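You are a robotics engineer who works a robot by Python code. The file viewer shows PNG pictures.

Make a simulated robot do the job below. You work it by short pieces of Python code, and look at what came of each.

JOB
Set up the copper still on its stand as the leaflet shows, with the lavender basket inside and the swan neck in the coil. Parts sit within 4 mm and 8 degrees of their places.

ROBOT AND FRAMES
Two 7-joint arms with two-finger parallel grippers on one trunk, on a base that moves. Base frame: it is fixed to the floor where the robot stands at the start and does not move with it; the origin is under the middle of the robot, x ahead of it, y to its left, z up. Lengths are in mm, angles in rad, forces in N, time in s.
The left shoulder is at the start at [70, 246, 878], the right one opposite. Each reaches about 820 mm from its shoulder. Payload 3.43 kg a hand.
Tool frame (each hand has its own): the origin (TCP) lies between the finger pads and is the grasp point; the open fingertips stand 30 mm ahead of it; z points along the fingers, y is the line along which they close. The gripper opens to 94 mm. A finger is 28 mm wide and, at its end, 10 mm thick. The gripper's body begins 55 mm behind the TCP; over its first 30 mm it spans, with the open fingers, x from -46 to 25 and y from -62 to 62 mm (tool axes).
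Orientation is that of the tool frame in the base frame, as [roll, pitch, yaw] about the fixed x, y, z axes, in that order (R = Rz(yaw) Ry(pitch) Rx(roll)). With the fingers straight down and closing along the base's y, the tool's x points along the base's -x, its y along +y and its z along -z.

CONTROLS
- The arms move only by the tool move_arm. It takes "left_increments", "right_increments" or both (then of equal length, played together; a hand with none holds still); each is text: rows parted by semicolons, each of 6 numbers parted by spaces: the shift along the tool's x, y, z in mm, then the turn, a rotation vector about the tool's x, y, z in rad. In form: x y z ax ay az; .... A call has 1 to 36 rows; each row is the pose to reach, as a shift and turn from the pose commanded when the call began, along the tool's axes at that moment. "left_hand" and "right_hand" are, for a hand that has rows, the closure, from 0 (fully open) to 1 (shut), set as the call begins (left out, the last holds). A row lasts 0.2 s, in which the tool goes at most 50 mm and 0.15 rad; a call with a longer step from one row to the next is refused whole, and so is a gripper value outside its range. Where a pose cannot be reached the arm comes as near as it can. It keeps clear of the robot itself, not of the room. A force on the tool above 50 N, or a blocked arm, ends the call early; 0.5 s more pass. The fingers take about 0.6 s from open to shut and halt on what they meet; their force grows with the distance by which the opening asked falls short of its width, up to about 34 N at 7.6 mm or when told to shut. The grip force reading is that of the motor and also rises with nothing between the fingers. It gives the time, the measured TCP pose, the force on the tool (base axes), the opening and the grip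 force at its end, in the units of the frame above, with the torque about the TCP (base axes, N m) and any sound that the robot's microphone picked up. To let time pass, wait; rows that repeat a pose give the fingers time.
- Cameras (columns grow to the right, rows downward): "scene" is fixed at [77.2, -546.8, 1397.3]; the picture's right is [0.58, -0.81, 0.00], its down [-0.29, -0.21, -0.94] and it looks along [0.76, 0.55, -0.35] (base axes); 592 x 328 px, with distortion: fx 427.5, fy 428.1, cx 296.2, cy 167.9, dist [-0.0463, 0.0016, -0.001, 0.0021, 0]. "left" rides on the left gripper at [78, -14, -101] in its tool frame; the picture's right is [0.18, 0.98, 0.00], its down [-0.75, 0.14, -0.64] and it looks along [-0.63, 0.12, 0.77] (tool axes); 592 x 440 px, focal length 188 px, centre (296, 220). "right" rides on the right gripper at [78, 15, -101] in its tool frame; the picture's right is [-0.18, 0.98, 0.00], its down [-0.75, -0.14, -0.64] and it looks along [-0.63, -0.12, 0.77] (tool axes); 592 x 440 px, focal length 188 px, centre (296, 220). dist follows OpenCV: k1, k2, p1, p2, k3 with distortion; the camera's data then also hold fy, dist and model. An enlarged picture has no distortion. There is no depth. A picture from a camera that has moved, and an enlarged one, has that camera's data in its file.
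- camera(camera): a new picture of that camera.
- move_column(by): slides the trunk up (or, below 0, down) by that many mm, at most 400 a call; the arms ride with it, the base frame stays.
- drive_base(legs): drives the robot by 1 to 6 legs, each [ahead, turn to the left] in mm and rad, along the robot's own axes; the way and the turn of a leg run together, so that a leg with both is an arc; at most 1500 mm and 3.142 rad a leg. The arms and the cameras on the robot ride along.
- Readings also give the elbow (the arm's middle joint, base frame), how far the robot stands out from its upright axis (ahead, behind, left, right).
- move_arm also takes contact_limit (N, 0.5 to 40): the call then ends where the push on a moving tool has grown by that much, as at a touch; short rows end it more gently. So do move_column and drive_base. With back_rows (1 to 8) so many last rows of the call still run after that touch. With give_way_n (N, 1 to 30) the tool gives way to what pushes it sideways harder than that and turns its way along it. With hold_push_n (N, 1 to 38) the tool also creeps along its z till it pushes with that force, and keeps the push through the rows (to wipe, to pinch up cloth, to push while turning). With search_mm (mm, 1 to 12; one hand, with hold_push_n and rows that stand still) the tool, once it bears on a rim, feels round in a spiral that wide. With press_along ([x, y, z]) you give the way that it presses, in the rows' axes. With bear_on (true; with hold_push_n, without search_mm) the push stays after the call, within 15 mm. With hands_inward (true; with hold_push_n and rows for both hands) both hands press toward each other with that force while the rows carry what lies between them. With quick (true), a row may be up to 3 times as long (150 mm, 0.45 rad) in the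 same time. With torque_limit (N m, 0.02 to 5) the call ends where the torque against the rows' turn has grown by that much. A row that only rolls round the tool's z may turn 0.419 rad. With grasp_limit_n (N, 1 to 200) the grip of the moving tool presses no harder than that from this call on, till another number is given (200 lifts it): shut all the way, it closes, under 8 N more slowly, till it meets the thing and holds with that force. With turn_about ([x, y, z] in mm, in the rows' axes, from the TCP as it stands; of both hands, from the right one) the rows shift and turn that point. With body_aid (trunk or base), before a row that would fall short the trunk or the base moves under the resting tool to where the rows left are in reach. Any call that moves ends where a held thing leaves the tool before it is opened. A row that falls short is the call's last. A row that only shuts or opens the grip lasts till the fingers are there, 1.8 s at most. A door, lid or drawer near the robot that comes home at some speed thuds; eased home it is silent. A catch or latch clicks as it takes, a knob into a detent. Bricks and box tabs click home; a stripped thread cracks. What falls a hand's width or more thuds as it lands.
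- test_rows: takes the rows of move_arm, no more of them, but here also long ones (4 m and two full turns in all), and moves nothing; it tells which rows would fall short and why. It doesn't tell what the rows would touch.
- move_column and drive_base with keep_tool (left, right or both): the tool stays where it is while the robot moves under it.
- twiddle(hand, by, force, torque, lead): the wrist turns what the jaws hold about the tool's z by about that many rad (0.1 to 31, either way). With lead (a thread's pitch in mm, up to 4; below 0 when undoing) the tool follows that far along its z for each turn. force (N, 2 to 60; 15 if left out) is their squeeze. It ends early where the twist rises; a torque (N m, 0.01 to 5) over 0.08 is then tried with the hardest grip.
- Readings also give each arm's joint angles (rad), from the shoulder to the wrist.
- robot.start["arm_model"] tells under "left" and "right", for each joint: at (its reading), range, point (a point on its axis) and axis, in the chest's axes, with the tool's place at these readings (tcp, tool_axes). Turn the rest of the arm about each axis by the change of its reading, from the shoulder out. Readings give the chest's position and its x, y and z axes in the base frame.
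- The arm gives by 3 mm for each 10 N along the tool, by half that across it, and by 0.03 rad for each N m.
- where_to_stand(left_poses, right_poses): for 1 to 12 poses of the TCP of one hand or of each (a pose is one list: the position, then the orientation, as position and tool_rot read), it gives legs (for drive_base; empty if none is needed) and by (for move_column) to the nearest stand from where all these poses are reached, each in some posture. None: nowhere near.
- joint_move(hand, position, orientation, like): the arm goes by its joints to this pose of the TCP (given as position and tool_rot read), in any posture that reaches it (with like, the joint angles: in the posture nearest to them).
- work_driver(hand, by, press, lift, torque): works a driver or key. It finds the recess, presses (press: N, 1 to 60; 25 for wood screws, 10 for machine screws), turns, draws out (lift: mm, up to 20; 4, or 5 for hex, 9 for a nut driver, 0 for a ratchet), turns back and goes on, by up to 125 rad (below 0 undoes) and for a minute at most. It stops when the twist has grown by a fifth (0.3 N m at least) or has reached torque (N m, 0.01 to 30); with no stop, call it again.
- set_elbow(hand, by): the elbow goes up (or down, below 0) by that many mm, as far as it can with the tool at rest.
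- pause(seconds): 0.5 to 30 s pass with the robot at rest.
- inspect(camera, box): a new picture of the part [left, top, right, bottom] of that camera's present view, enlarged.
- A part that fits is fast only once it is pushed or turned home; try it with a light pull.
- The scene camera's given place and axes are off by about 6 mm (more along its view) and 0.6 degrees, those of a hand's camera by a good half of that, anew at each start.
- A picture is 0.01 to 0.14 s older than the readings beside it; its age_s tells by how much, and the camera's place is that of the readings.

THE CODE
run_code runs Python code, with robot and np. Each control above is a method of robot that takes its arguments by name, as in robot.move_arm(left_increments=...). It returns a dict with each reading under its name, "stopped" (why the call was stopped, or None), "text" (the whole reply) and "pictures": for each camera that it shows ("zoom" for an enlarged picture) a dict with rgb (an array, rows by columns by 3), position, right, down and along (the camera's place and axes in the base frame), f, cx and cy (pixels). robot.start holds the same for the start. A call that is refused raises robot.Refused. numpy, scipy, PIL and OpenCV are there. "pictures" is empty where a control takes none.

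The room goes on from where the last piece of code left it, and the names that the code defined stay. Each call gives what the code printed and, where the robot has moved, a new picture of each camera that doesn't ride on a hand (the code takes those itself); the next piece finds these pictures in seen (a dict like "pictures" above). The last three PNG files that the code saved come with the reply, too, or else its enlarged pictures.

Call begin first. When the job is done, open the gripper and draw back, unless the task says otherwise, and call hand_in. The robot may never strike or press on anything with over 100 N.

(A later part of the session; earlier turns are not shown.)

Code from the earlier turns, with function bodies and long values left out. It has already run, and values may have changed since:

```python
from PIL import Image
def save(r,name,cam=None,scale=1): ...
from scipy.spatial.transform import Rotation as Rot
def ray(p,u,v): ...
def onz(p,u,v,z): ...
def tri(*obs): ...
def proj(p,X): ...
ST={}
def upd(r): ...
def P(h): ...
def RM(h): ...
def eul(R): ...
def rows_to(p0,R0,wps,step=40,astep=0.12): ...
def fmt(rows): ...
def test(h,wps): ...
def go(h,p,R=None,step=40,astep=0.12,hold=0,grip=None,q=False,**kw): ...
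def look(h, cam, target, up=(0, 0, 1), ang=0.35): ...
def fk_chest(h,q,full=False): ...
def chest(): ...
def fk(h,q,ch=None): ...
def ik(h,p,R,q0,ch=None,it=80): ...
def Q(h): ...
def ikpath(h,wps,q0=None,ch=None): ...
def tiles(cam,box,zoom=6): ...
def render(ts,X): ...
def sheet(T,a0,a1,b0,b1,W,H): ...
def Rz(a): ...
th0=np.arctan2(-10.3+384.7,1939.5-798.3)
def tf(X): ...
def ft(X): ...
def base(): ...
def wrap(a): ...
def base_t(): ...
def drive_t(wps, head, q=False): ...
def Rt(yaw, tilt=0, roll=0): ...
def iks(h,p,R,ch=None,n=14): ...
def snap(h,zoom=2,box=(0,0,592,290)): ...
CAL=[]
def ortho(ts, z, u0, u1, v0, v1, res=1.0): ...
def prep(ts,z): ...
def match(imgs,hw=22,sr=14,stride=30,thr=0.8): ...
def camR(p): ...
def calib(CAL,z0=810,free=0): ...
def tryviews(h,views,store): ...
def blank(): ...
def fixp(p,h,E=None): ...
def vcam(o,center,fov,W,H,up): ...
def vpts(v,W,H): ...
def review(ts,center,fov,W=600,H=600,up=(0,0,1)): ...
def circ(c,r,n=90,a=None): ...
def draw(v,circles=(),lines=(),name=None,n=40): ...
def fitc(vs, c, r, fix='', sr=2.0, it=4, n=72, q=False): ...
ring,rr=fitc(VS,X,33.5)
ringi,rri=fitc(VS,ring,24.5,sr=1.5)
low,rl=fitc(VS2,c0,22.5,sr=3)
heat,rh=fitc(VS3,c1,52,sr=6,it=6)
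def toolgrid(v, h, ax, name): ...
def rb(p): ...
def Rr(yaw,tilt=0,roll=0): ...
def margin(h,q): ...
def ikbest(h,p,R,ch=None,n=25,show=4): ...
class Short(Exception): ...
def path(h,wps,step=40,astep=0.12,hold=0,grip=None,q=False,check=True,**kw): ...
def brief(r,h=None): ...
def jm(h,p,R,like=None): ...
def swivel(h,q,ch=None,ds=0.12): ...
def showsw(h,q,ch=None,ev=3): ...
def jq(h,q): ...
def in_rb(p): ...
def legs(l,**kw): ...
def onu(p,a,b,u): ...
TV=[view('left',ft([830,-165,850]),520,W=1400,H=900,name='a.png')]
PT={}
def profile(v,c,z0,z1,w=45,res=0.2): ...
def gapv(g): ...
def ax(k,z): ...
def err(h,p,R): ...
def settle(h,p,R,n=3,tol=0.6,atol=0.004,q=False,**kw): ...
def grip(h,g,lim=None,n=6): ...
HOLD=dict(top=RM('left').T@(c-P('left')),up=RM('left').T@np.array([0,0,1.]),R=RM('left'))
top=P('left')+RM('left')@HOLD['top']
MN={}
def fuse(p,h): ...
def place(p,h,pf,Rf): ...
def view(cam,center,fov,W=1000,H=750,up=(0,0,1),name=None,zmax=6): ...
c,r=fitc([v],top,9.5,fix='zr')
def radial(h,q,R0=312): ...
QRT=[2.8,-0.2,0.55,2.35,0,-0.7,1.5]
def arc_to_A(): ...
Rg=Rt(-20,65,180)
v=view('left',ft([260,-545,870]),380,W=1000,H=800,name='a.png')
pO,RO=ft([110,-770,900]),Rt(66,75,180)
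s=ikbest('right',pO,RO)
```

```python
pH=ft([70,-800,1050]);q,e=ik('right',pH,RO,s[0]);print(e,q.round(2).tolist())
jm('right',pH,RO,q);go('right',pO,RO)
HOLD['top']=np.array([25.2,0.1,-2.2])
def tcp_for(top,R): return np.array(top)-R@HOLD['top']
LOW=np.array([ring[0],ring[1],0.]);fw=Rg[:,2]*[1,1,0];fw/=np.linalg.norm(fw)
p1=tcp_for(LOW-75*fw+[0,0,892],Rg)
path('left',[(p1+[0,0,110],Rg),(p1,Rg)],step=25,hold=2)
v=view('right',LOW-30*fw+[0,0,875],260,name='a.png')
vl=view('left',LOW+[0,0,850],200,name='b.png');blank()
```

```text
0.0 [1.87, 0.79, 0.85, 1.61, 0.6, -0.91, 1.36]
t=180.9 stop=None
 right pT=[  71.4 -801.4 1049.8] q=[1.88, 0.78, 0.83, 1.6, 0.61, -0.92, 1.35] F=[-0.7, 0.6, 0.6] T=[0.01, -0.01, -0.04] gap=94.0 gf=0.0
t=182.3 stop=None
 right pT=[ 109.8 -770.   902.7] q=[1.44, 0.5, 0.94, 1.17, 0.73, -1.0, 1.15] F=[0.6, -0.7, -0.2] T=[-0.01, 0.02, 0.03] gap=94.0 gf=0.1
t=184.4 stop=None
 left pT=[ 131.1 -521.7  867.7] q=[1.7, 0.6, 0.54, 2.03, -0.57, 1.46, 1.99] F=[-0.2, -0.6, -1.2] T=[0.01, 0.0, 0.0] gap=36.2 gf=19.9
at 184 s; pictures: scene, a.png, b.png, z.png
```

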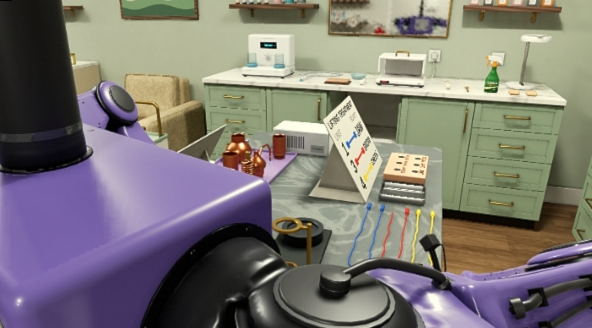

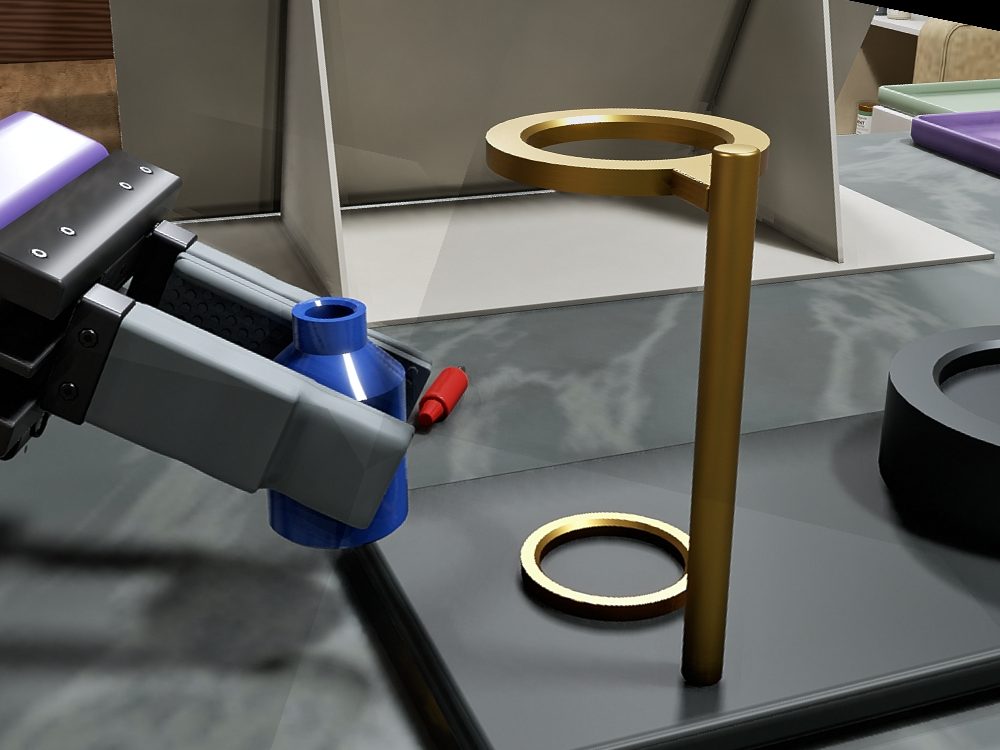

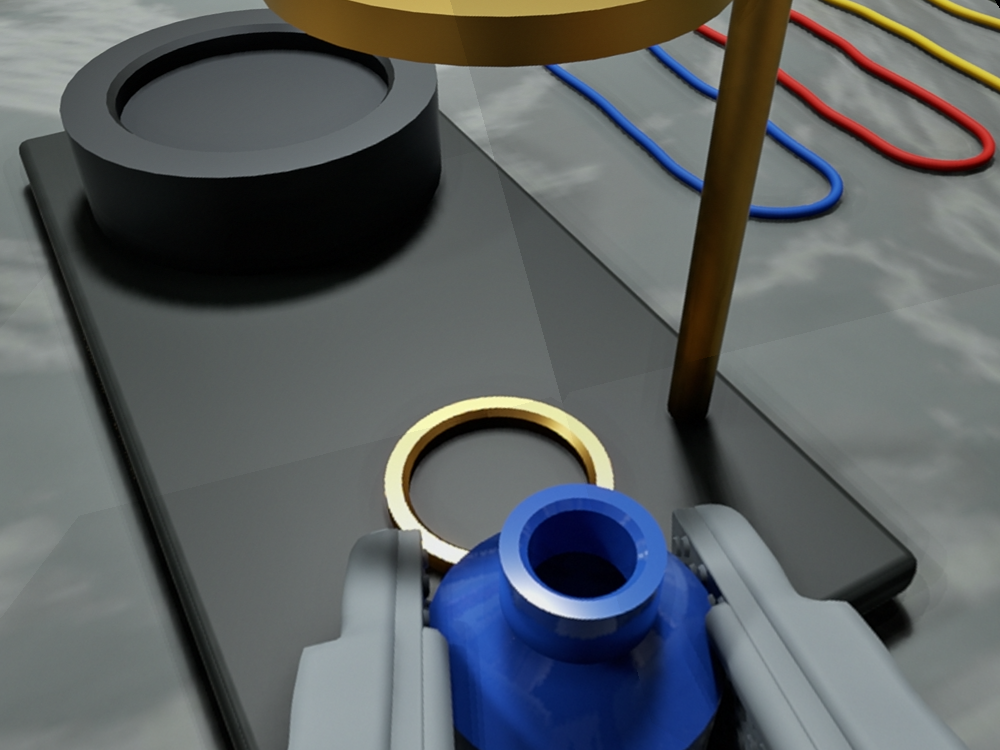

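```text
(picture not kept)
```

```python
def shifted(v,d):
    o=dict(v);o['position']=v['position']+d;o['ts']=[dict(t,position=t['position']+d) for t in v['ts']]
    if 'tp' in v:o['tp']=v['tp']+d
    return o
def reg(v,c,r,sr=2.0):
    c2,_=fitc([v],c,r,fix='zr',sr=sr,q=True);d=np.array(c)-c2
    # keep only the part across the line of sight
    s=np.array(c)-v['position'];s/=np.linalg.norm(s);d=d-s*(d@s);print('  reg',Rz(-th0)@d)
    return shifted(v,d)
v2,vl2=reg(v,low,21.1),reg(vl,low,21.1)
top=P('left')+RM('left')@HOLD['top'];print('pred',tf(top))
c,r=fitc([v2,vl2],top,9.5,sr=2.5)
ims=[draw(x,[(c,r),(c-[0,0,60],18),(c-[0,0,20],18),(low,21.1)]) for x in (v2,vl2)]
Image.fromarray(np.hstack([ims[0][100:,200:800],ims[1][100:,200:800]])).save('a.png')
def rel(h,d,R=None,**kw):
    # relative move, d in base axes
    return go(h,P(h)+np.array(d,float),R,**kw)
d=LOW+[0,0,890]-c;print(Rz(-th0)@d)
rel('left',d,step=10,contact_limit=4,hold=2)
v=view('right',LOW+[0,0,865],200,name='b.png');blank()
```

```text
reg [-0.6  0.4  0.2]
  reg [ 1.  -0.8  1.1]
pred [ 139.3 -524.8  891.4]
fit [139.35, -525.82, 893.42] r 9.48 n 139 med 0.06
[ 70.5 -23.3  -3.4]
t=187.9 stop=None
 left pT=[ 202.4 -546.2  864.7] q=[1.66, 0.56, 0.62, 1.78, -0.43, 1.21, 2.05] F=[-0.1, 0.0, -0.3] T=[0.0, 0.02, 0.01] gap=36.2 gf=20.0
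at 188 s; pictures: scene, a.png, b.png, z.png
```

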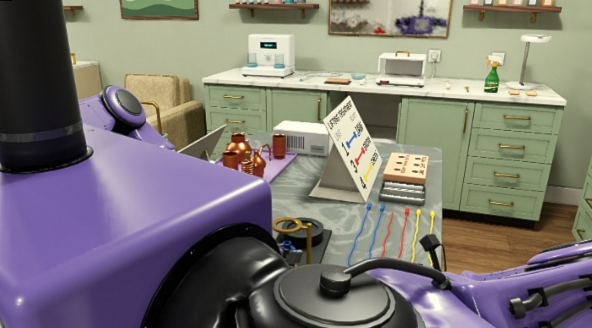

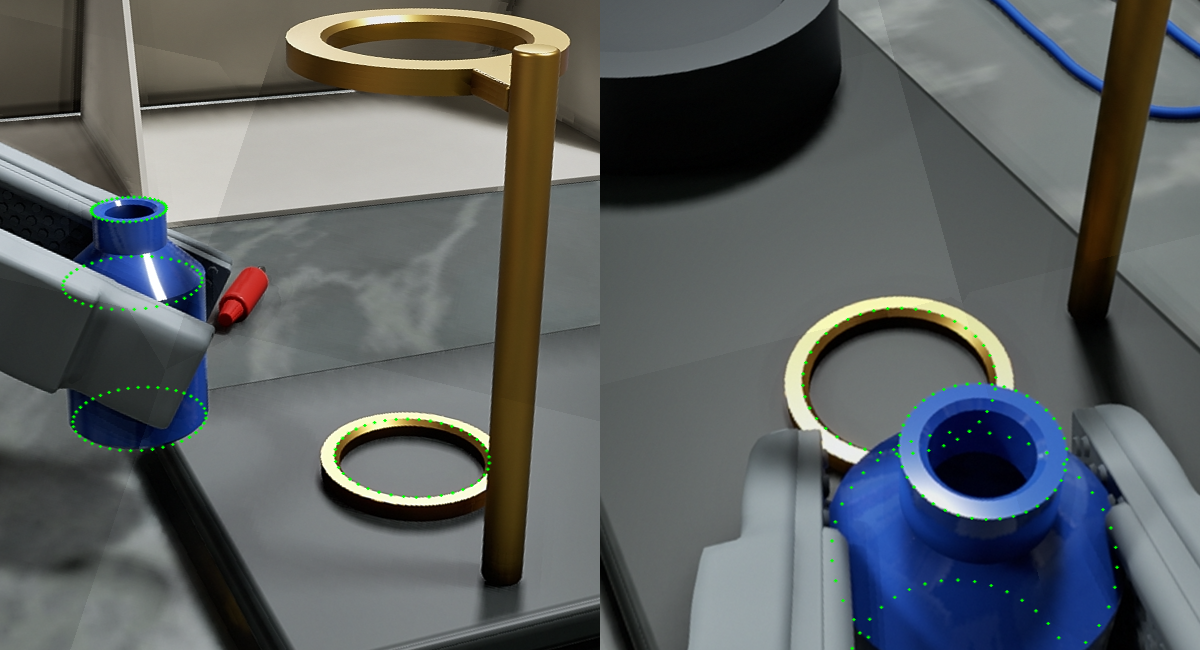

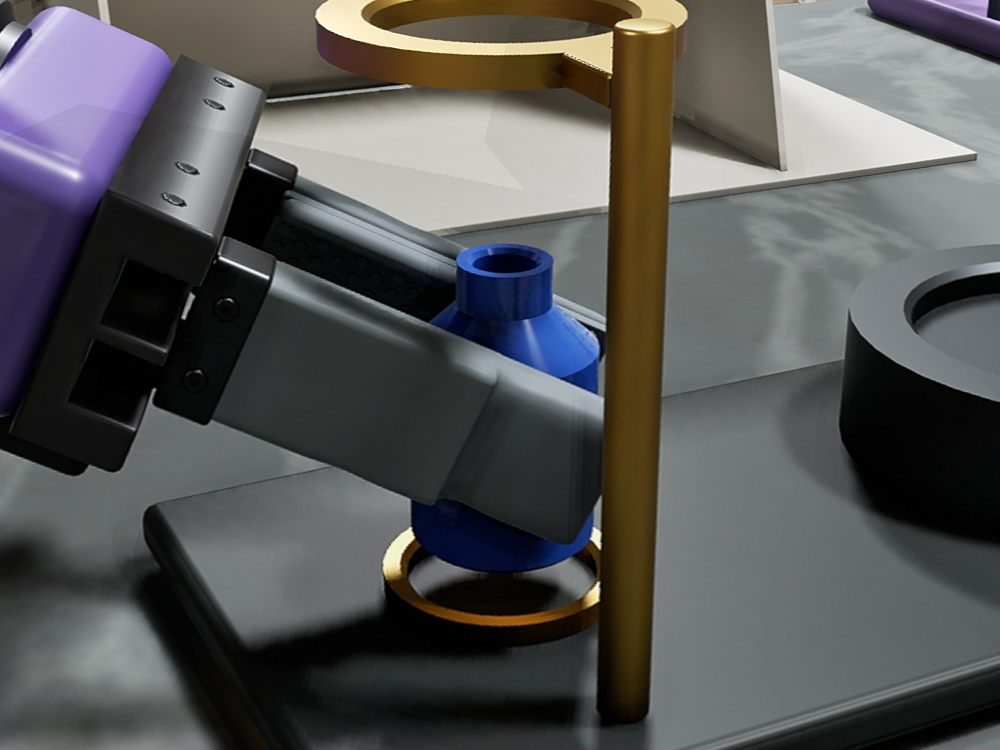

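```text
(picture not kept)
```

```python
v2=reg(v,low,21.1)
vl=view('left',LOW+[0,0,895],170,name='a.png')
top=P('left')+RM('left')@HOLD['top']+[0,0,1.5];print('pred',tf(top))
c,r=fitc([v2,vl],top,9.5,sr=2.5)
c_,r=fitc([v2],c,9.5,fix='r',sr=1.5)
c_,r=fitc([vl],c,9.5,fix='r',sr=1.5)
_=draw(vl,[(c,r),(ring,34),(ring-[0,0,6],34),(ringi,25.5),(low,25)],name='a.png');blank()
```

```text
reg [-0.3  0.3  0.4]
pred [ 210.7 -549.3  889.9]
fit [211.39, -546.92, 888.87] r 9.56 n 94 med 0.07
fit [211.08, -547.75, 889.19] r 9.5 n 72 med 0.06
fit [215.93, -550.03, 882.2] r 9.5 n 27 med 0.15
at 188 s; pictures: a.png, z.png
```

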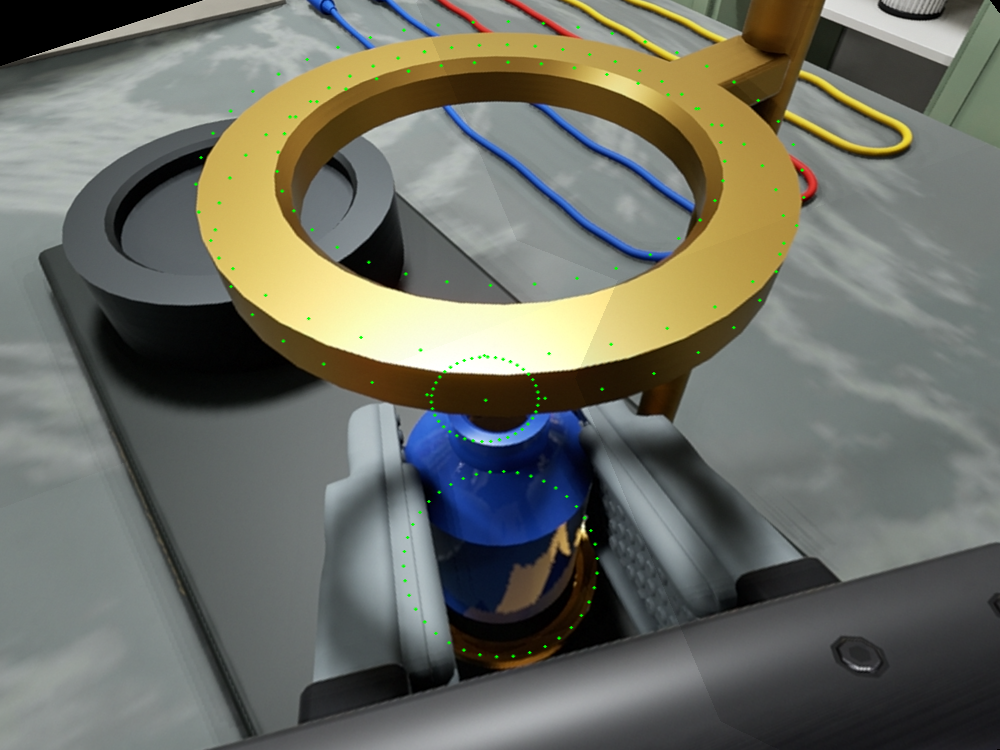

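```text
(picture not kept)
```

```python
# in-hand place of the bottle's top, from the earlier clear view
c0,_=fitc([vl2],ft([139.35,-525.82,893.42]),9.5,fix='r');HOLD['top']=vl2['tR'].T@(c0-vl2['tp']);print(HOLD['top'])
c1,r1=fitc([vl],ring-[0,0,1.5],34,fix='r',sr=2.5,it=6)
c2,r2=fitc([vl],c1,25.5,fix='r',sr=1)
top=vl['tp']+vl['tR']@HOLD['top']+(ring-c1);print('top by left',tf(top),'target',tf(LOW))
```

```text
fit [139.48, -525.91, 893.23] r 9.5 n 72 med 0.04
[25.2  0.  -2.5]
fit [209.18, -548.5, 936.84] r 34.0 n 69 med 0.06
fit [208.69, -548.17, 937.22] r 25.5 n 71 med 0.03
top by left [ 210.4 -549.3  889.5] target [ 209.9 -549.1    0. ]
at 188 s; pictures: none, as the robot has not moved
```

```python
z0=P('left')[2];p=P('left')-0.7*fw
r=path('left',[(p-[0,0,3],None),(p-[0,0,15],None)],step=1.5,contact_limit=3)
print('sank',z0-P('left')[2])
r=upd(robot.pause(seconds=0.8));brief(r,'left')
v=view('right',LOW+[0,0,850],130,name='b.png')
c_,r=fitc([reg(v,low,21.1)],LOW+[0,0,877.5],9.5,fix='r',sr=2.5);blank()
```

```text
t=190.9 stop=stopped in row 11 (left hand): the force on the tool changed by as much as was asked; the commanded pose now lies on the row's line, as far along as the tool got
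 left pT=[ 201.5 -544.3  853.8] q=[1.62, 0.54, 0.63, 1.75, -0.46, 1.22, 2.07] F=[0.6, 0.0, 1.2] T=[-0.01, -0.02, -0.04] gap=36.2 gf=19.3
  # stopped in row 11 (left hand): the force on the tool changed by as much as was asked; the commanded pose now lies on the row's line, as far along as the tool got
sank 10.900000000000091
t=191.7 stop=None
 left pT=[ 201.4 -543.8  853.8] q=[1.62, 0.55, 0.62, 1.75, -0.46, 1.22, 2.07] F=[0.1, -0.8, 1.6] T=[-0.03, -0.03, -0.01] gap=36.2 gf=19.6
  reg [-0.2  0.3  0.4]
fit [210.21, -548.04, 877.46] r 9.5 n 72 med 0.04
at 192 s; pictures: scene, b.png, z.png
```

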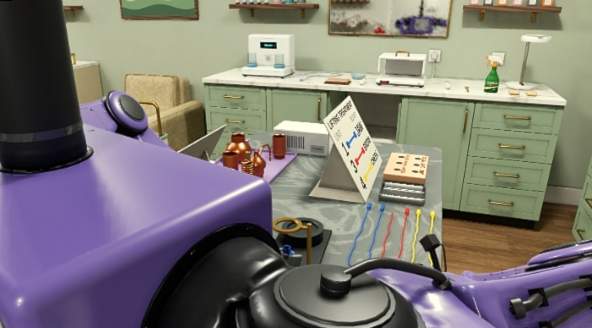

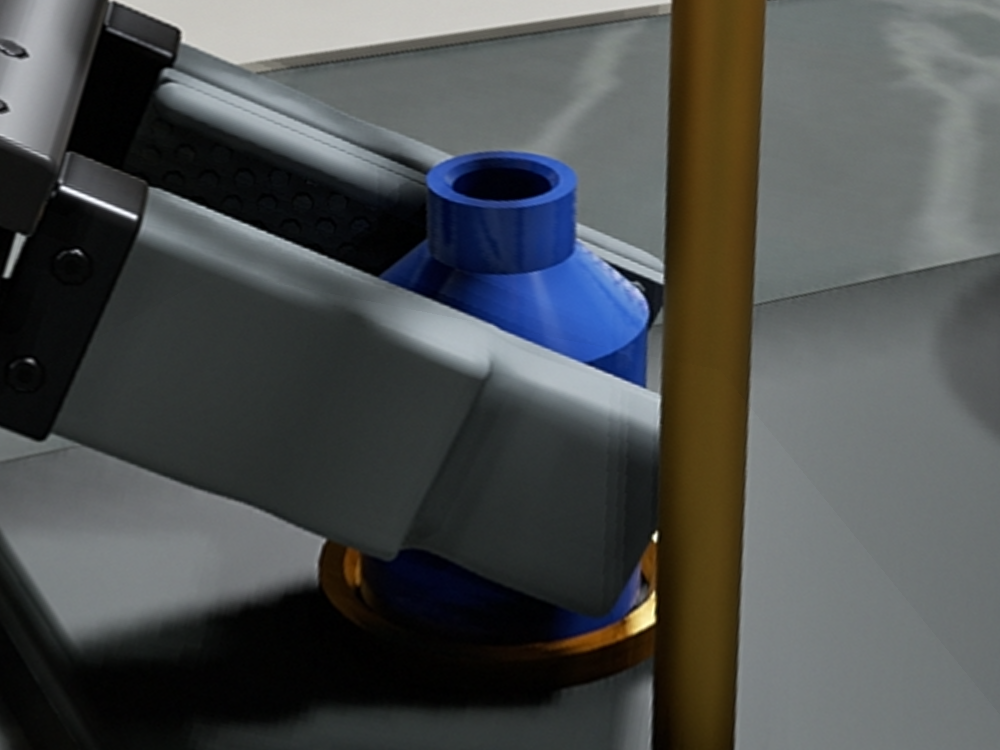

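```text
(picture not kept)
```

```python
grip('left',gapv(49),n=5)
rel('left',-80*fw+[0,0,6],step=10,contact_limit=4,hold=1)
v=view('right',LOW+[0,0,865],180,name='b.png');vl=view('left',LOW+[0,0,850],160,name='a.png')
c,r=fitc([reg(v,low,21.1),reg(vl,low,21.1)],LOW+[0,0,877.5],9.5,sr=2.5);BOT=c;blank()
```

```text
t=193.1 stop=None
 left pT=[ 201.5 -543.8  853.6] q=[1.62, 0.54, 0.62, 1.75, -0.46, 1.22, 2.07] F=[0.2, -0.6, -0.2] T=[-0.01, 0.01, -0.02] gap=48.9 gf=0.0
t=197.5 stop=None
 left pT=[ 126.7 -516.5  858.3] q=[1.66, 0.61, 0.54, 2.02, -0.62, 1.48, 1.99] F=[-0.2, -0.2, 0.3] T=[0.03, 0.03, -0.01] gap=48.9 gf=0.1
  reg [-0.3  0.4  0.4]
  reg [ 0.8 -1.7  1.5]
fit [209.81, -547.9, 877.28] r 9.49 n 144 med 0.12
at 198 s; pictures: scene, b.png, a.png, z.png
```

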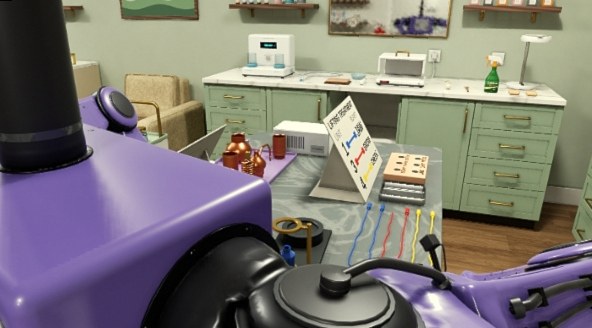

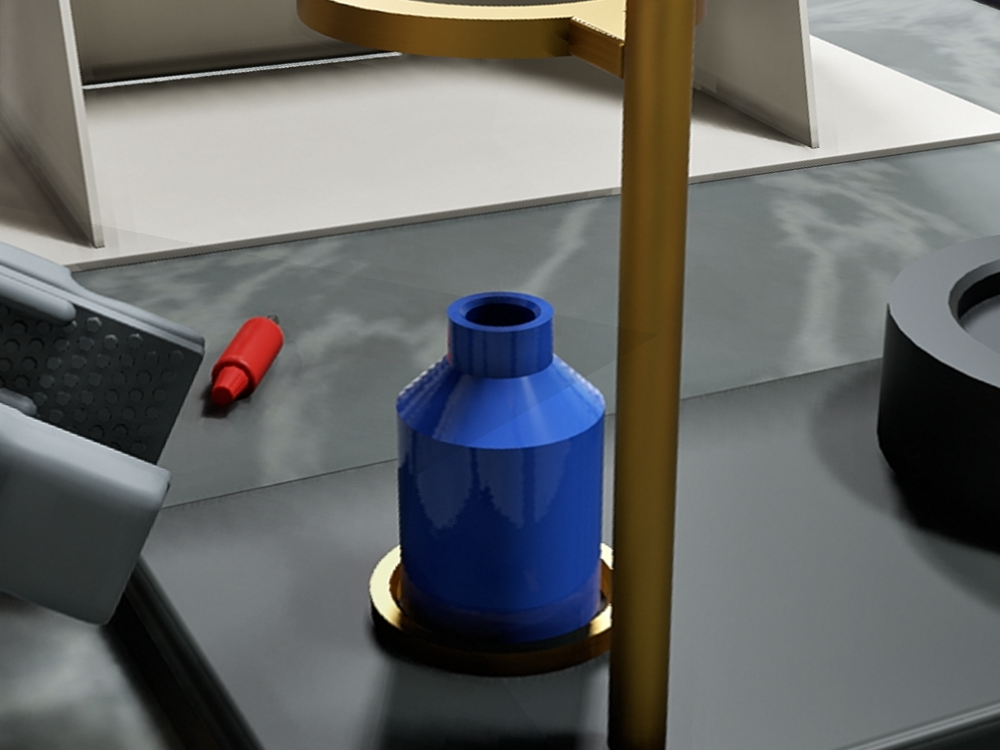

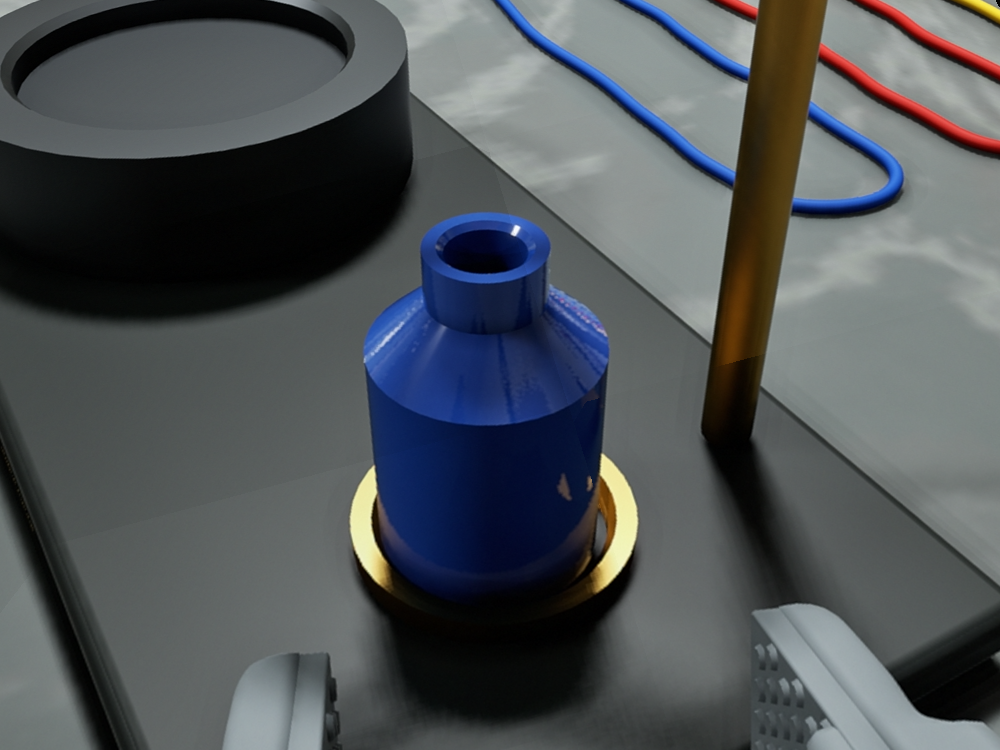

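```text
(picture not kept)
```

```python
for n,(u,v_) in dict(corner=(1385,475),back=(1087,312)).items(): print(n,tf(onz(TV[2],u,v_,803)))
print('edge top',onu(TV[2],1332,0,tf(onz(TV[2],1385,475,803))[0]))
def tuck_right():
    if P('right')[2]<1040 and np.abs(Q('right')-QRT).max()>0.3:
        go('right',ft([70,-800,1050]),Rt(66,75,180),q=True)
    if np.abs(Q('right')-QRT).max()>0.15: jq('right',QRT)
def A_to_corner():
    rr_,rl_=radial('right',Q('right')),radial('left',Q('left'));print('radial',rr_,rl_,'chest',chest()[0][2],'left z',P('left')[2],'elbow',in_rb(ST['left_elbow']))
    assert max(rr_)<615 and max(rl_)<615 and chest()[0][2]>1150
    drive_t([(-314,-200,1)],-np.pi/2,q=True)
    b=base_t();assert -330<b[0]<-298
    legs([[b[1],0],[-314*np.pi/4,wrap(-3*np.pi/4-b[2])]])
    b=base_t();assert 295<np.hypot(*b[:2])<335
    legs([[-314*np.pi/4,wrap(-np.pi-b[2])]])
path('left',[(P('left')-20*fw+[0,0,140],None),(rb([520,240,1130]),Rr(0,65,180))],step=35,q=True)
tuck_right()
A_to_corner()
r=drive_t([(150,365,1)],np.radians(-80),q=True)
Rf=Rt(-35,74,180);pf=ax('funnel',834.2)-18*Rf[:,2]
q=ikpath('left',[(pf+[0,0,200],Rf),(pf,Rf)]);print(q.round(2).tolist(),[tf(x) for x in fk('left',q)[2][[1,3,5]]])
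```

```text
corner [516.5 -99.  803. ]
back [ 523.7 -288.4  803. ]
edge top [ 516.5 -208.2  987.1]
t=203.8 stop=None
 right pT=[-177.8 -742.8  983.6] q=[2.78, -0.18, 0.55, 2.35, -0.05, -0.7, 1.54] F=[-0.7, 0.6, -1.4] T=[-0.04, 0.01, 0.02] gap=94.0 gf=0.0
radial (565, 589, 559) (564, 311, 408) chest 1211.2 left z 1128.7 elbow [ 164.4  496.7 1327.3]
legs [[0.0, -1.53], [-351.84, 0.0], [0.0, 0.3]] -> base_t [-315.783, -201.292, -1.581] stop None
base_t [-221.2  222.6] -134.9 rad 314.0 stop None []
base_t [  1.8 317.1] -179.9 rad 317.0 stop None []
legs [[0.0, 0.31], [-155.69, 0.0], [0.0, 1.43]] -> base_t [155.613, 367.819, -1.418] stop None
[1.52, 0.58, 0.56, 1.4, -0.14, 1.56, 2.11] [array([ 407.9,  335.8, 1211.8]), array([ 590.4,  112.3, 1173.9]), array([518.3, -54.3, 891.5])]
at 225 s; pictures: scene
```

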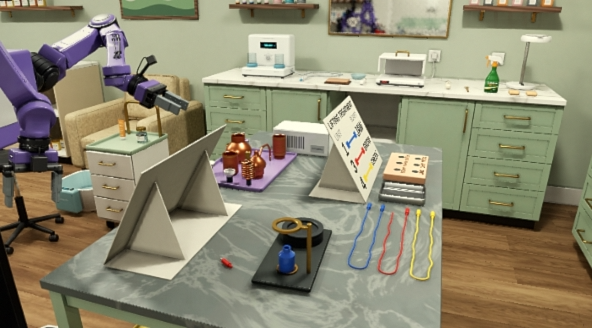

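```python
path('left',[(pf+[0,0,270],Rf),(pf+[0,0,75],Rf)],step=30,grip=gapv(50),hold=2)
vl=view('left',ax('funnel',850),200,name='a.png')
c,r=fitc([vl],*PT['funnel'],fix='r');c,r=fitc([vl],*PT['funnel'],fix='zr');cF=c
c2,r=fitc([vl],*PT['therm'],fix='zr')
print('funnel in tool',vl['tR'].T@(cF-vl['tp']),'therm',vl['tR'].T@(c2-vl['tp']))
vs=view('scene',ax('funnel',880),330,name='b.png');blank()
```

```text
t=228.1 stop=None
 left pT=[ 668.  -159.6  914.7] q=[1.77, 0.68, 0.51, 1.63, -0.13, 1.61, 2.0] F=[-0.9, -0.2, -0.2] T=[0.02, -0.01, 0.01] gap=50.2 gf=0.0
fit [682.13, -169.74, 846.0] r 20.27 n 70 med 0.05
fit [681.5, -169.11, 847.47] r 20.27 n 72 med 0.16
fit [682.17, -91.91, 870.04] r 16.95 n 11 med 0.17
funnel in tool [-60.    1.   35.3] therm [-50.3 -62.5 -13.1]
at 228 s; pictures: scene, a.png, b.png, z.png
```

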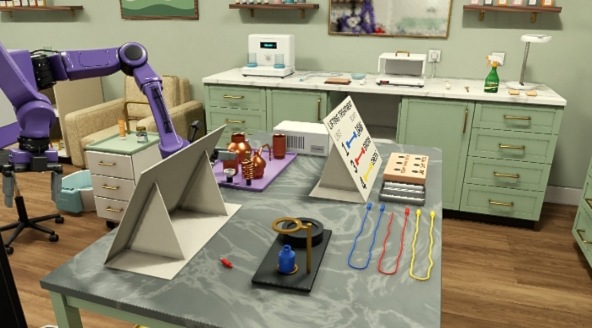

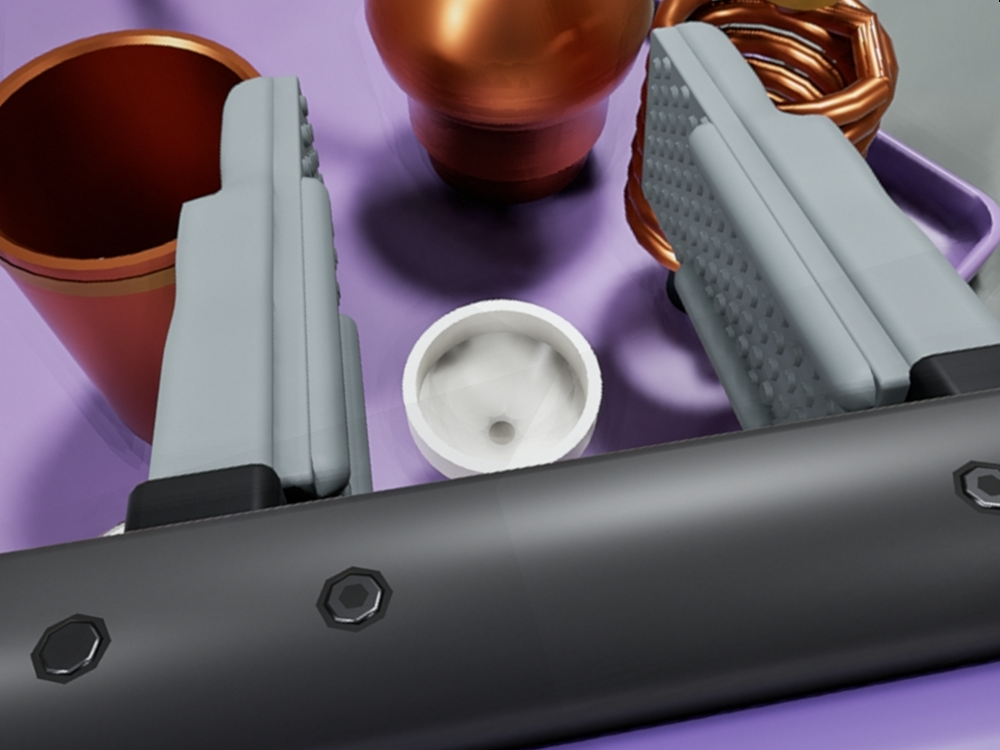

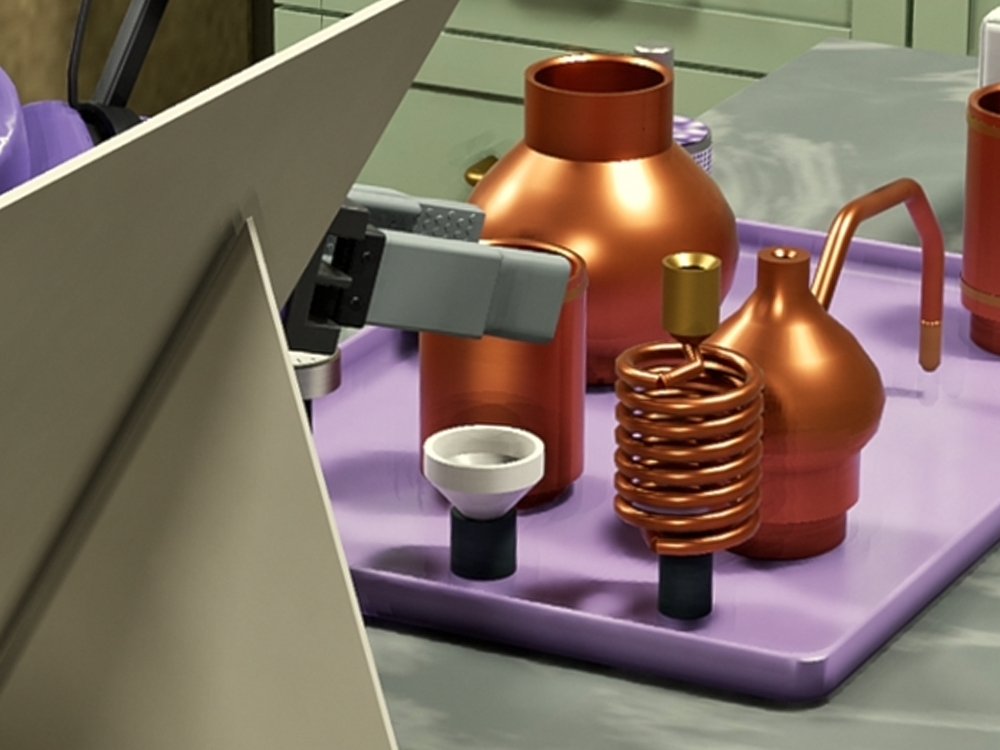

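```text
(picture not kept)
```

```python
PT['funnel']=(np.array([cF[0],cF[1],847.3]),20.3)
Rf=Rt(-32,74,180);pf=ax('funnel',834.2)-18*Rf[:,2]
go('left',pf+[0,0,70],Rf,hold=1,q=True)
r=go('left',pf+[0,0,32],Rf,step=5,contact_limit=2.5,hold=2)
vl=view('left',ax('funnel',855)-10*Rf[:,1],170,name='a.png')
c,r=fitc([vl],*PT['funnel'],fix='r');print('funnel in tool',vl['tR'].T@(c-vl['tp']))
c2,r=fitc([vl],*PT['therm'],fix='zr');print('therm',vl['tR'].T@(c2-vl['tp']));blank()
```

```text
t=230.9 stop=None
 left pT=[ 667.9 -160.2  871.1] q=[1.62, 0.6, 0.55, 1.48, -0.09, 1.62, 2.05] F=[-0.2, -0.2, 0.4] T=[-0.01, 0.0, 0.01] gap=50.2 gf=0.1
fit [682.95, -169.18, 845.98] r 20.3 n 72 med 0.06
funnel in tool [-19.1   0.2  24.7]
fit [681.19, -93.18, 870.04] r 16.95 n 28 med 0.13
therm [ -7.5 -63.3 -22.1]
at 231 s; pictures: scene, a.png, z.png
```

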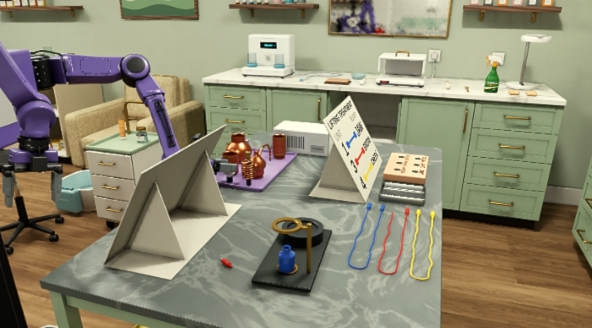

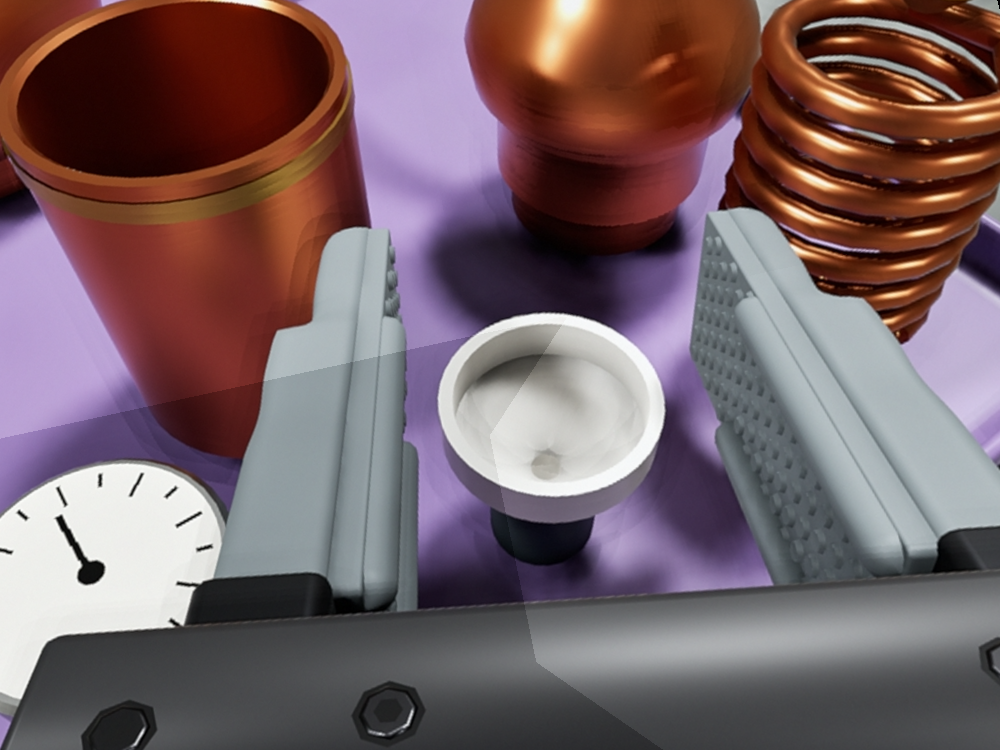

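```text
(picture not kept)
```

```python
r=rel('left',RM('left')@np.array([-30,0.1,8.8]),step=3,contact_limit=2.5,hold=2)
vl=view('left',ax('funnel',845),110,name='a.png')
c,r_=fitc([vl],*PT['funnel'],fix='r');print('funnel in tool',vl['tR'].T@(c-vl['tp']))
vs=view('scene',ax('funnel',850),170,name='b.png');blank()
```

```text
t=233.7 stop=None
 left pT=[ 666.6 -159.9  839.7] q=[1.51, 0.56, 0.57, 1.37, -0.09, 1.59, 2.09] F=[-0.2, -0.1, -0.6] T=[-0.05, 0.01, 0.03] gap=50.2 gf=0.0
fit [682.96, -169.32, 846.68] r 20.3 n 72 med 0.04
funnel in tool [11.7 -0.7 16.4]
at 234 s; pictures: scene, a.png, b.png, z.png
```

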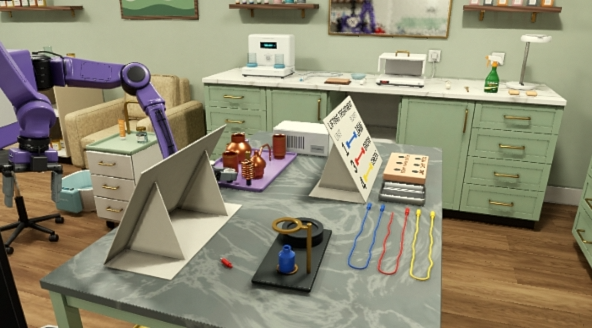

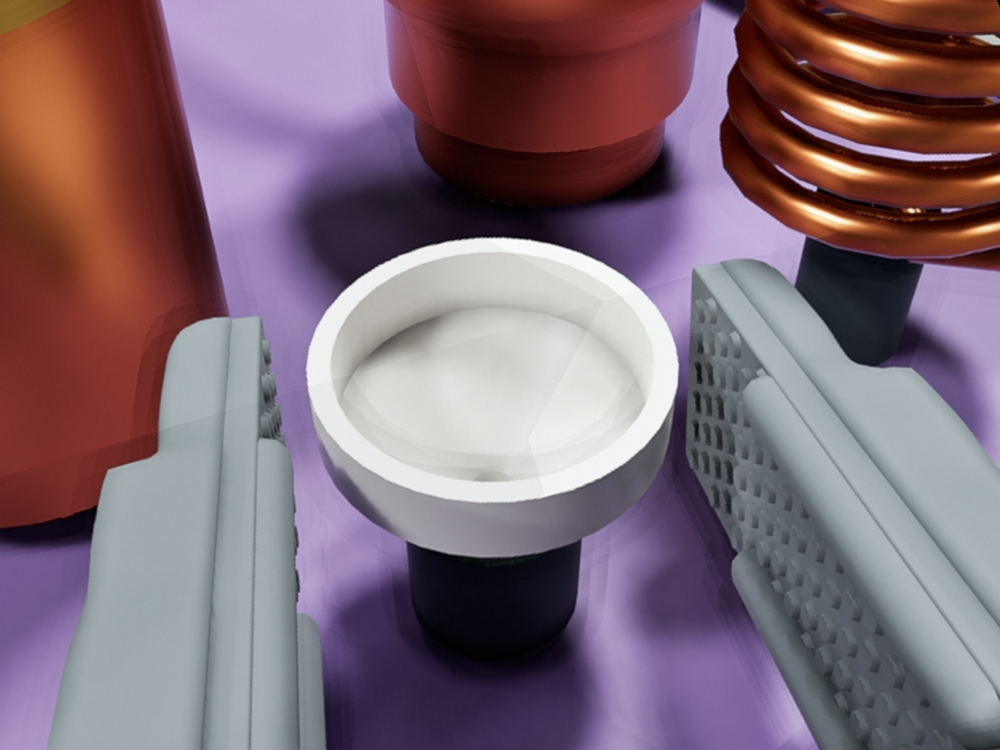

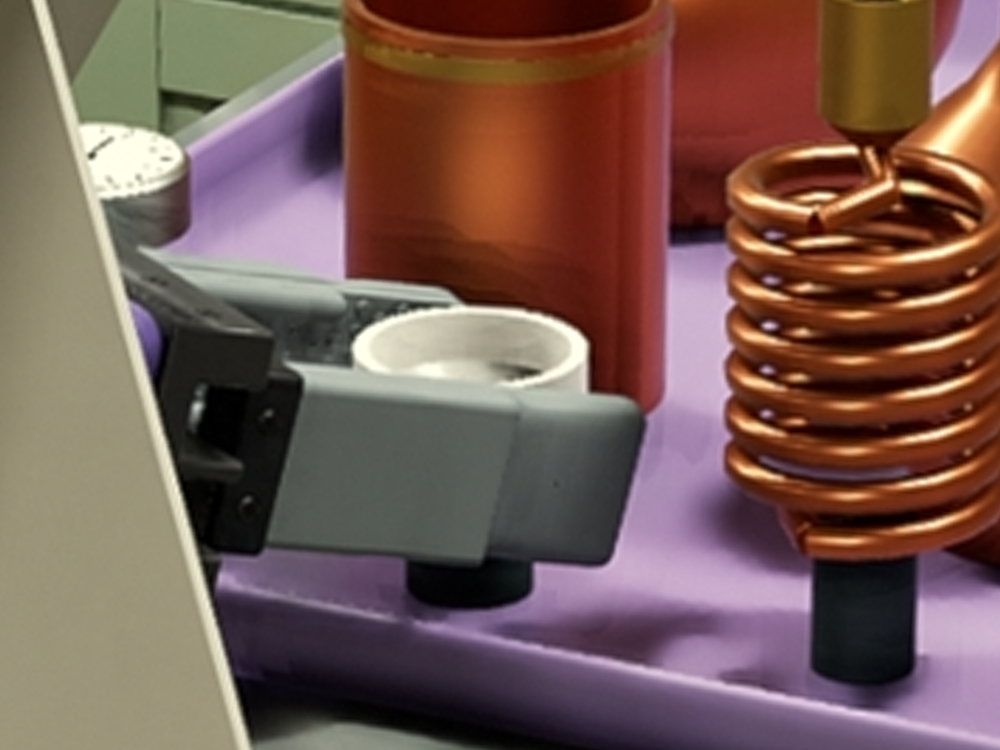

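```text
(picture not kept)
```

```python
grip('left',1.0,16,n=8)
vl=view('left',ax('funnel',845),110)
c,r_=fitc([vl],*PT['funnel'],fix='r');print('funnel in tool',vl['tR'].T@(c-vl['tp']))
r=rel('left',[0,0,45],step=3,contact_limit=4,hold=2)
top=P('left')+RM('left')@(vl['tR'].T@(c-vl['tp']))
vl=view('left',top,110,name='a.png')
c,r_=fitc([vl],top,20.3,fix='r');HOLD['top']=vl['tR'].T@(c-vl['tp']);print('funnel in tool',HOLD['top'])
vs=view('scene',top-[0,0,25],170,name='b.png');blank()
```

```text
t=236.1 stop=None
 left pT=[ 666.7 -159.7  839.3] q=[1.51, 0.55, 0.57, 1.37, -0.09, 1.59, 2.09] F=[0.3, 0.3, -0.2] T=[-0.03, 0.01, -0.01] gap=37.8 gf=16.7
fit [683.12, -170.43, 846.43] r 20.3 n 71 med 0.05
funnel in tool [12.1  0.2 16.6]
t=239.7 stop=None
 left pT=[ 667.3 -159.9  884. ] q=[1.66, 0.61, 0.55, 1.51, -0.09, 1.63, 2.03] F=[-0.2, 1.3, -0.3] T=[0.01, 0.01, 0.01] gap=37.8 gf=17.0
fit [682.81, -170.2, 891.22] r 20.3 n 71 med 0.04
funnel in tool [12.   0.2 16.8]
at 240 s; pictures: scene, a.png, b.png, z.png
```

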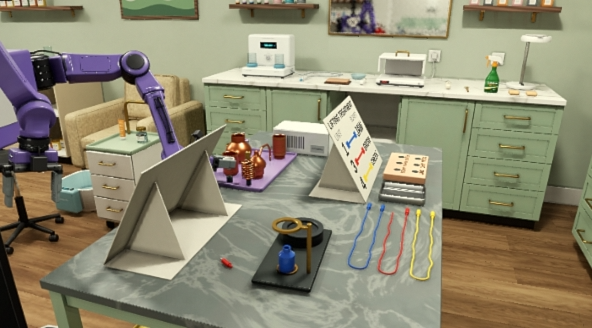

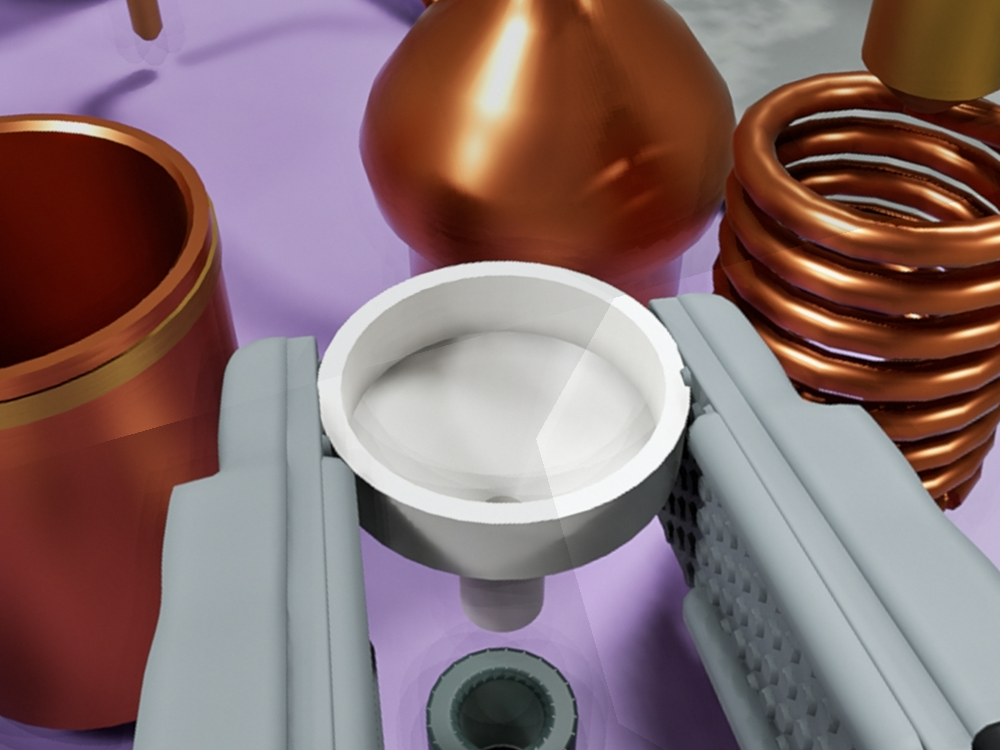

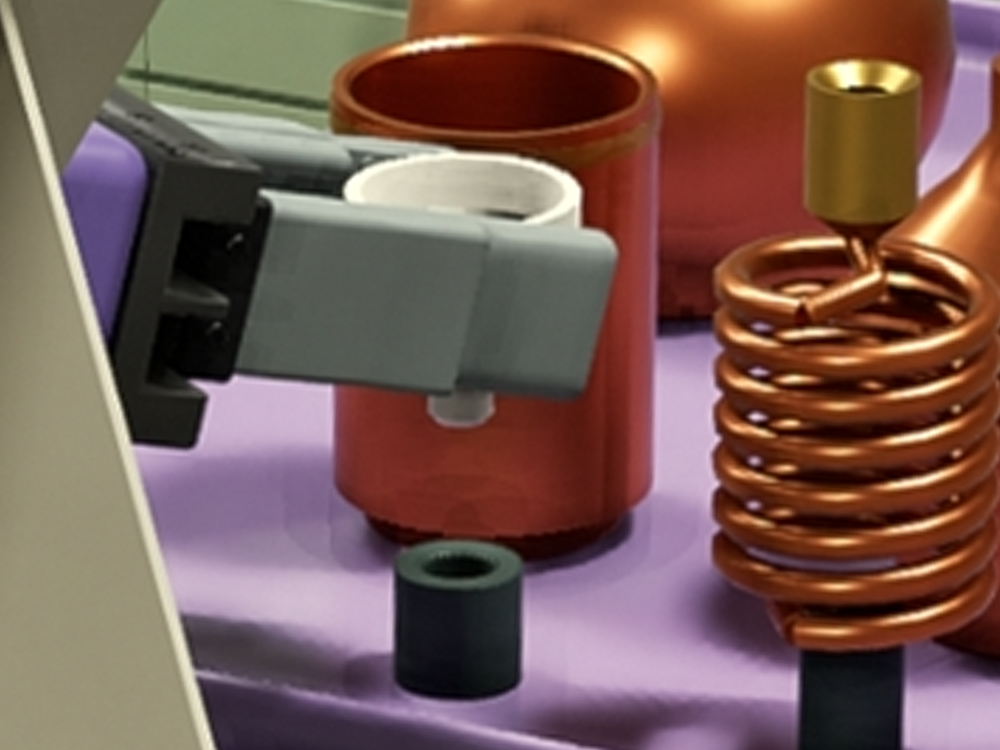

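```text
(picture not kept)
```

```python
HOLD['up']=RM('left').T@np.array([0,0,1.]);print(HOLD['up']*100)
path('left',[(P('left')+[0,0,250],None),(rb([530,240,1140]),Rr(0,74,180))],step=30)
def B_to_A(A=(-420,-532),head=-20):
    rr_,rl_=radial('right',Q('right')),radial('left',Q('left'));print('radial',rr_,rl_,'chest',chest()[0][2],'left z',P('left')[2],'elbow',in_rb(ST['left_elbow']))
    assert max(rr_)<615 and max(rl_)<615 and chest()[0][2]>1150
    drive_t([(0,315)],np.pi,q=True)
    arc_to_A()
    drive_t([A],np.radians(head),q=True)
B_to_A()
def observe(pO,RO,like=(1.87,0.79,0.85,1.61,0.6,-0.91,1.36)):
    pH,RH=ft([70,-800,1050]),Rt(66,75,180)
    if np.abs(Q('right')-QRT).max()<0.3:
        q,e=ik('right',pH,RH,like);jm('right',pH,RH,q)
    go('right',pO,RO,hold=1)
observe(ft([100,-760,880]),Rt(62,88,180))
Rg=Rt(-20,79,180)
p1=tcp_for(LOW-85*fw+[0,0,921],Rg)
path('left',[(p1+[0,0,110],Rg),(p1,Rg)],step=25,hold=2)
v=view('right',LOW-35*fw+[0,0,895],210,name='a.png',W=1200,H=800)
vl=view('left',LOW-30*fw+[0,0,900],220,name='b.png');blank()
```

```text
[ 96.2  -0.2 -27.3]
t=243.7 stop=None
 left pT=[ 472.6 -121.5 1139.7] q=[2.56, 1.09, 0.48, 2.42, -0.08, 1.18, 1.55] F=[0.0, -0.6, 0.1] T=[0.04, 0.0, 0.04] gap=37.8 gf=16.6
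radial (563, 589, 558) (576, 315, 408) chest 1211.9 left z 1139.7 elbow [ 172.1  496.  1320.6]
legs [[0.0, -1.4], [164.27, 0.0], [0.0, -0.33]] -> base_t [-4.054, 314.852, -3.14] stop None
base_t [-220.2  225.6] -135.4 rad 315.0 stop None []
base_t [-314.9 -201.1] -90.2 rad 374.0 stop None []
legs [[0.0, -0.3], [347.23, 0.0], [0.0, 1.53]] -> base_t [-417.311, -531.286, -0.329] stop None
t=267.1 stop=None
 right pT=[  71.  -800.  1050.8] q=[1.87, 0.8, 0.83, 1.59, 0.6, -0.94, 1.36] F=[0.4, 0.7, 1.2] T=[-0.02, 0.0, 0.01] gap=94.0 gf=0.1
t=268.8 stop=None
 right pT=[  98.6 -761.8  879. ] q=[1.21, 0.51, 1.09, 1.07, 0.9, -1.15, 1.0] F=[0.4, -0.4, 0.0] T=[-0.01, -0.02, -0.02] gap=94.0 gf=0.1
t=271.6 stop=None
 left pT=[ 112.9 -514.3  911.7] q=[1.69, 0.57, 0.5, 2.1, -0.9, 1.84, 1.89] F=[-0.1, -0.6, 0.1] T=[-0.02, 0.01, -0.02] gap=37.8 gf=16.2
at 272 s; pictures: scene, a.png, b.png, z.png
```

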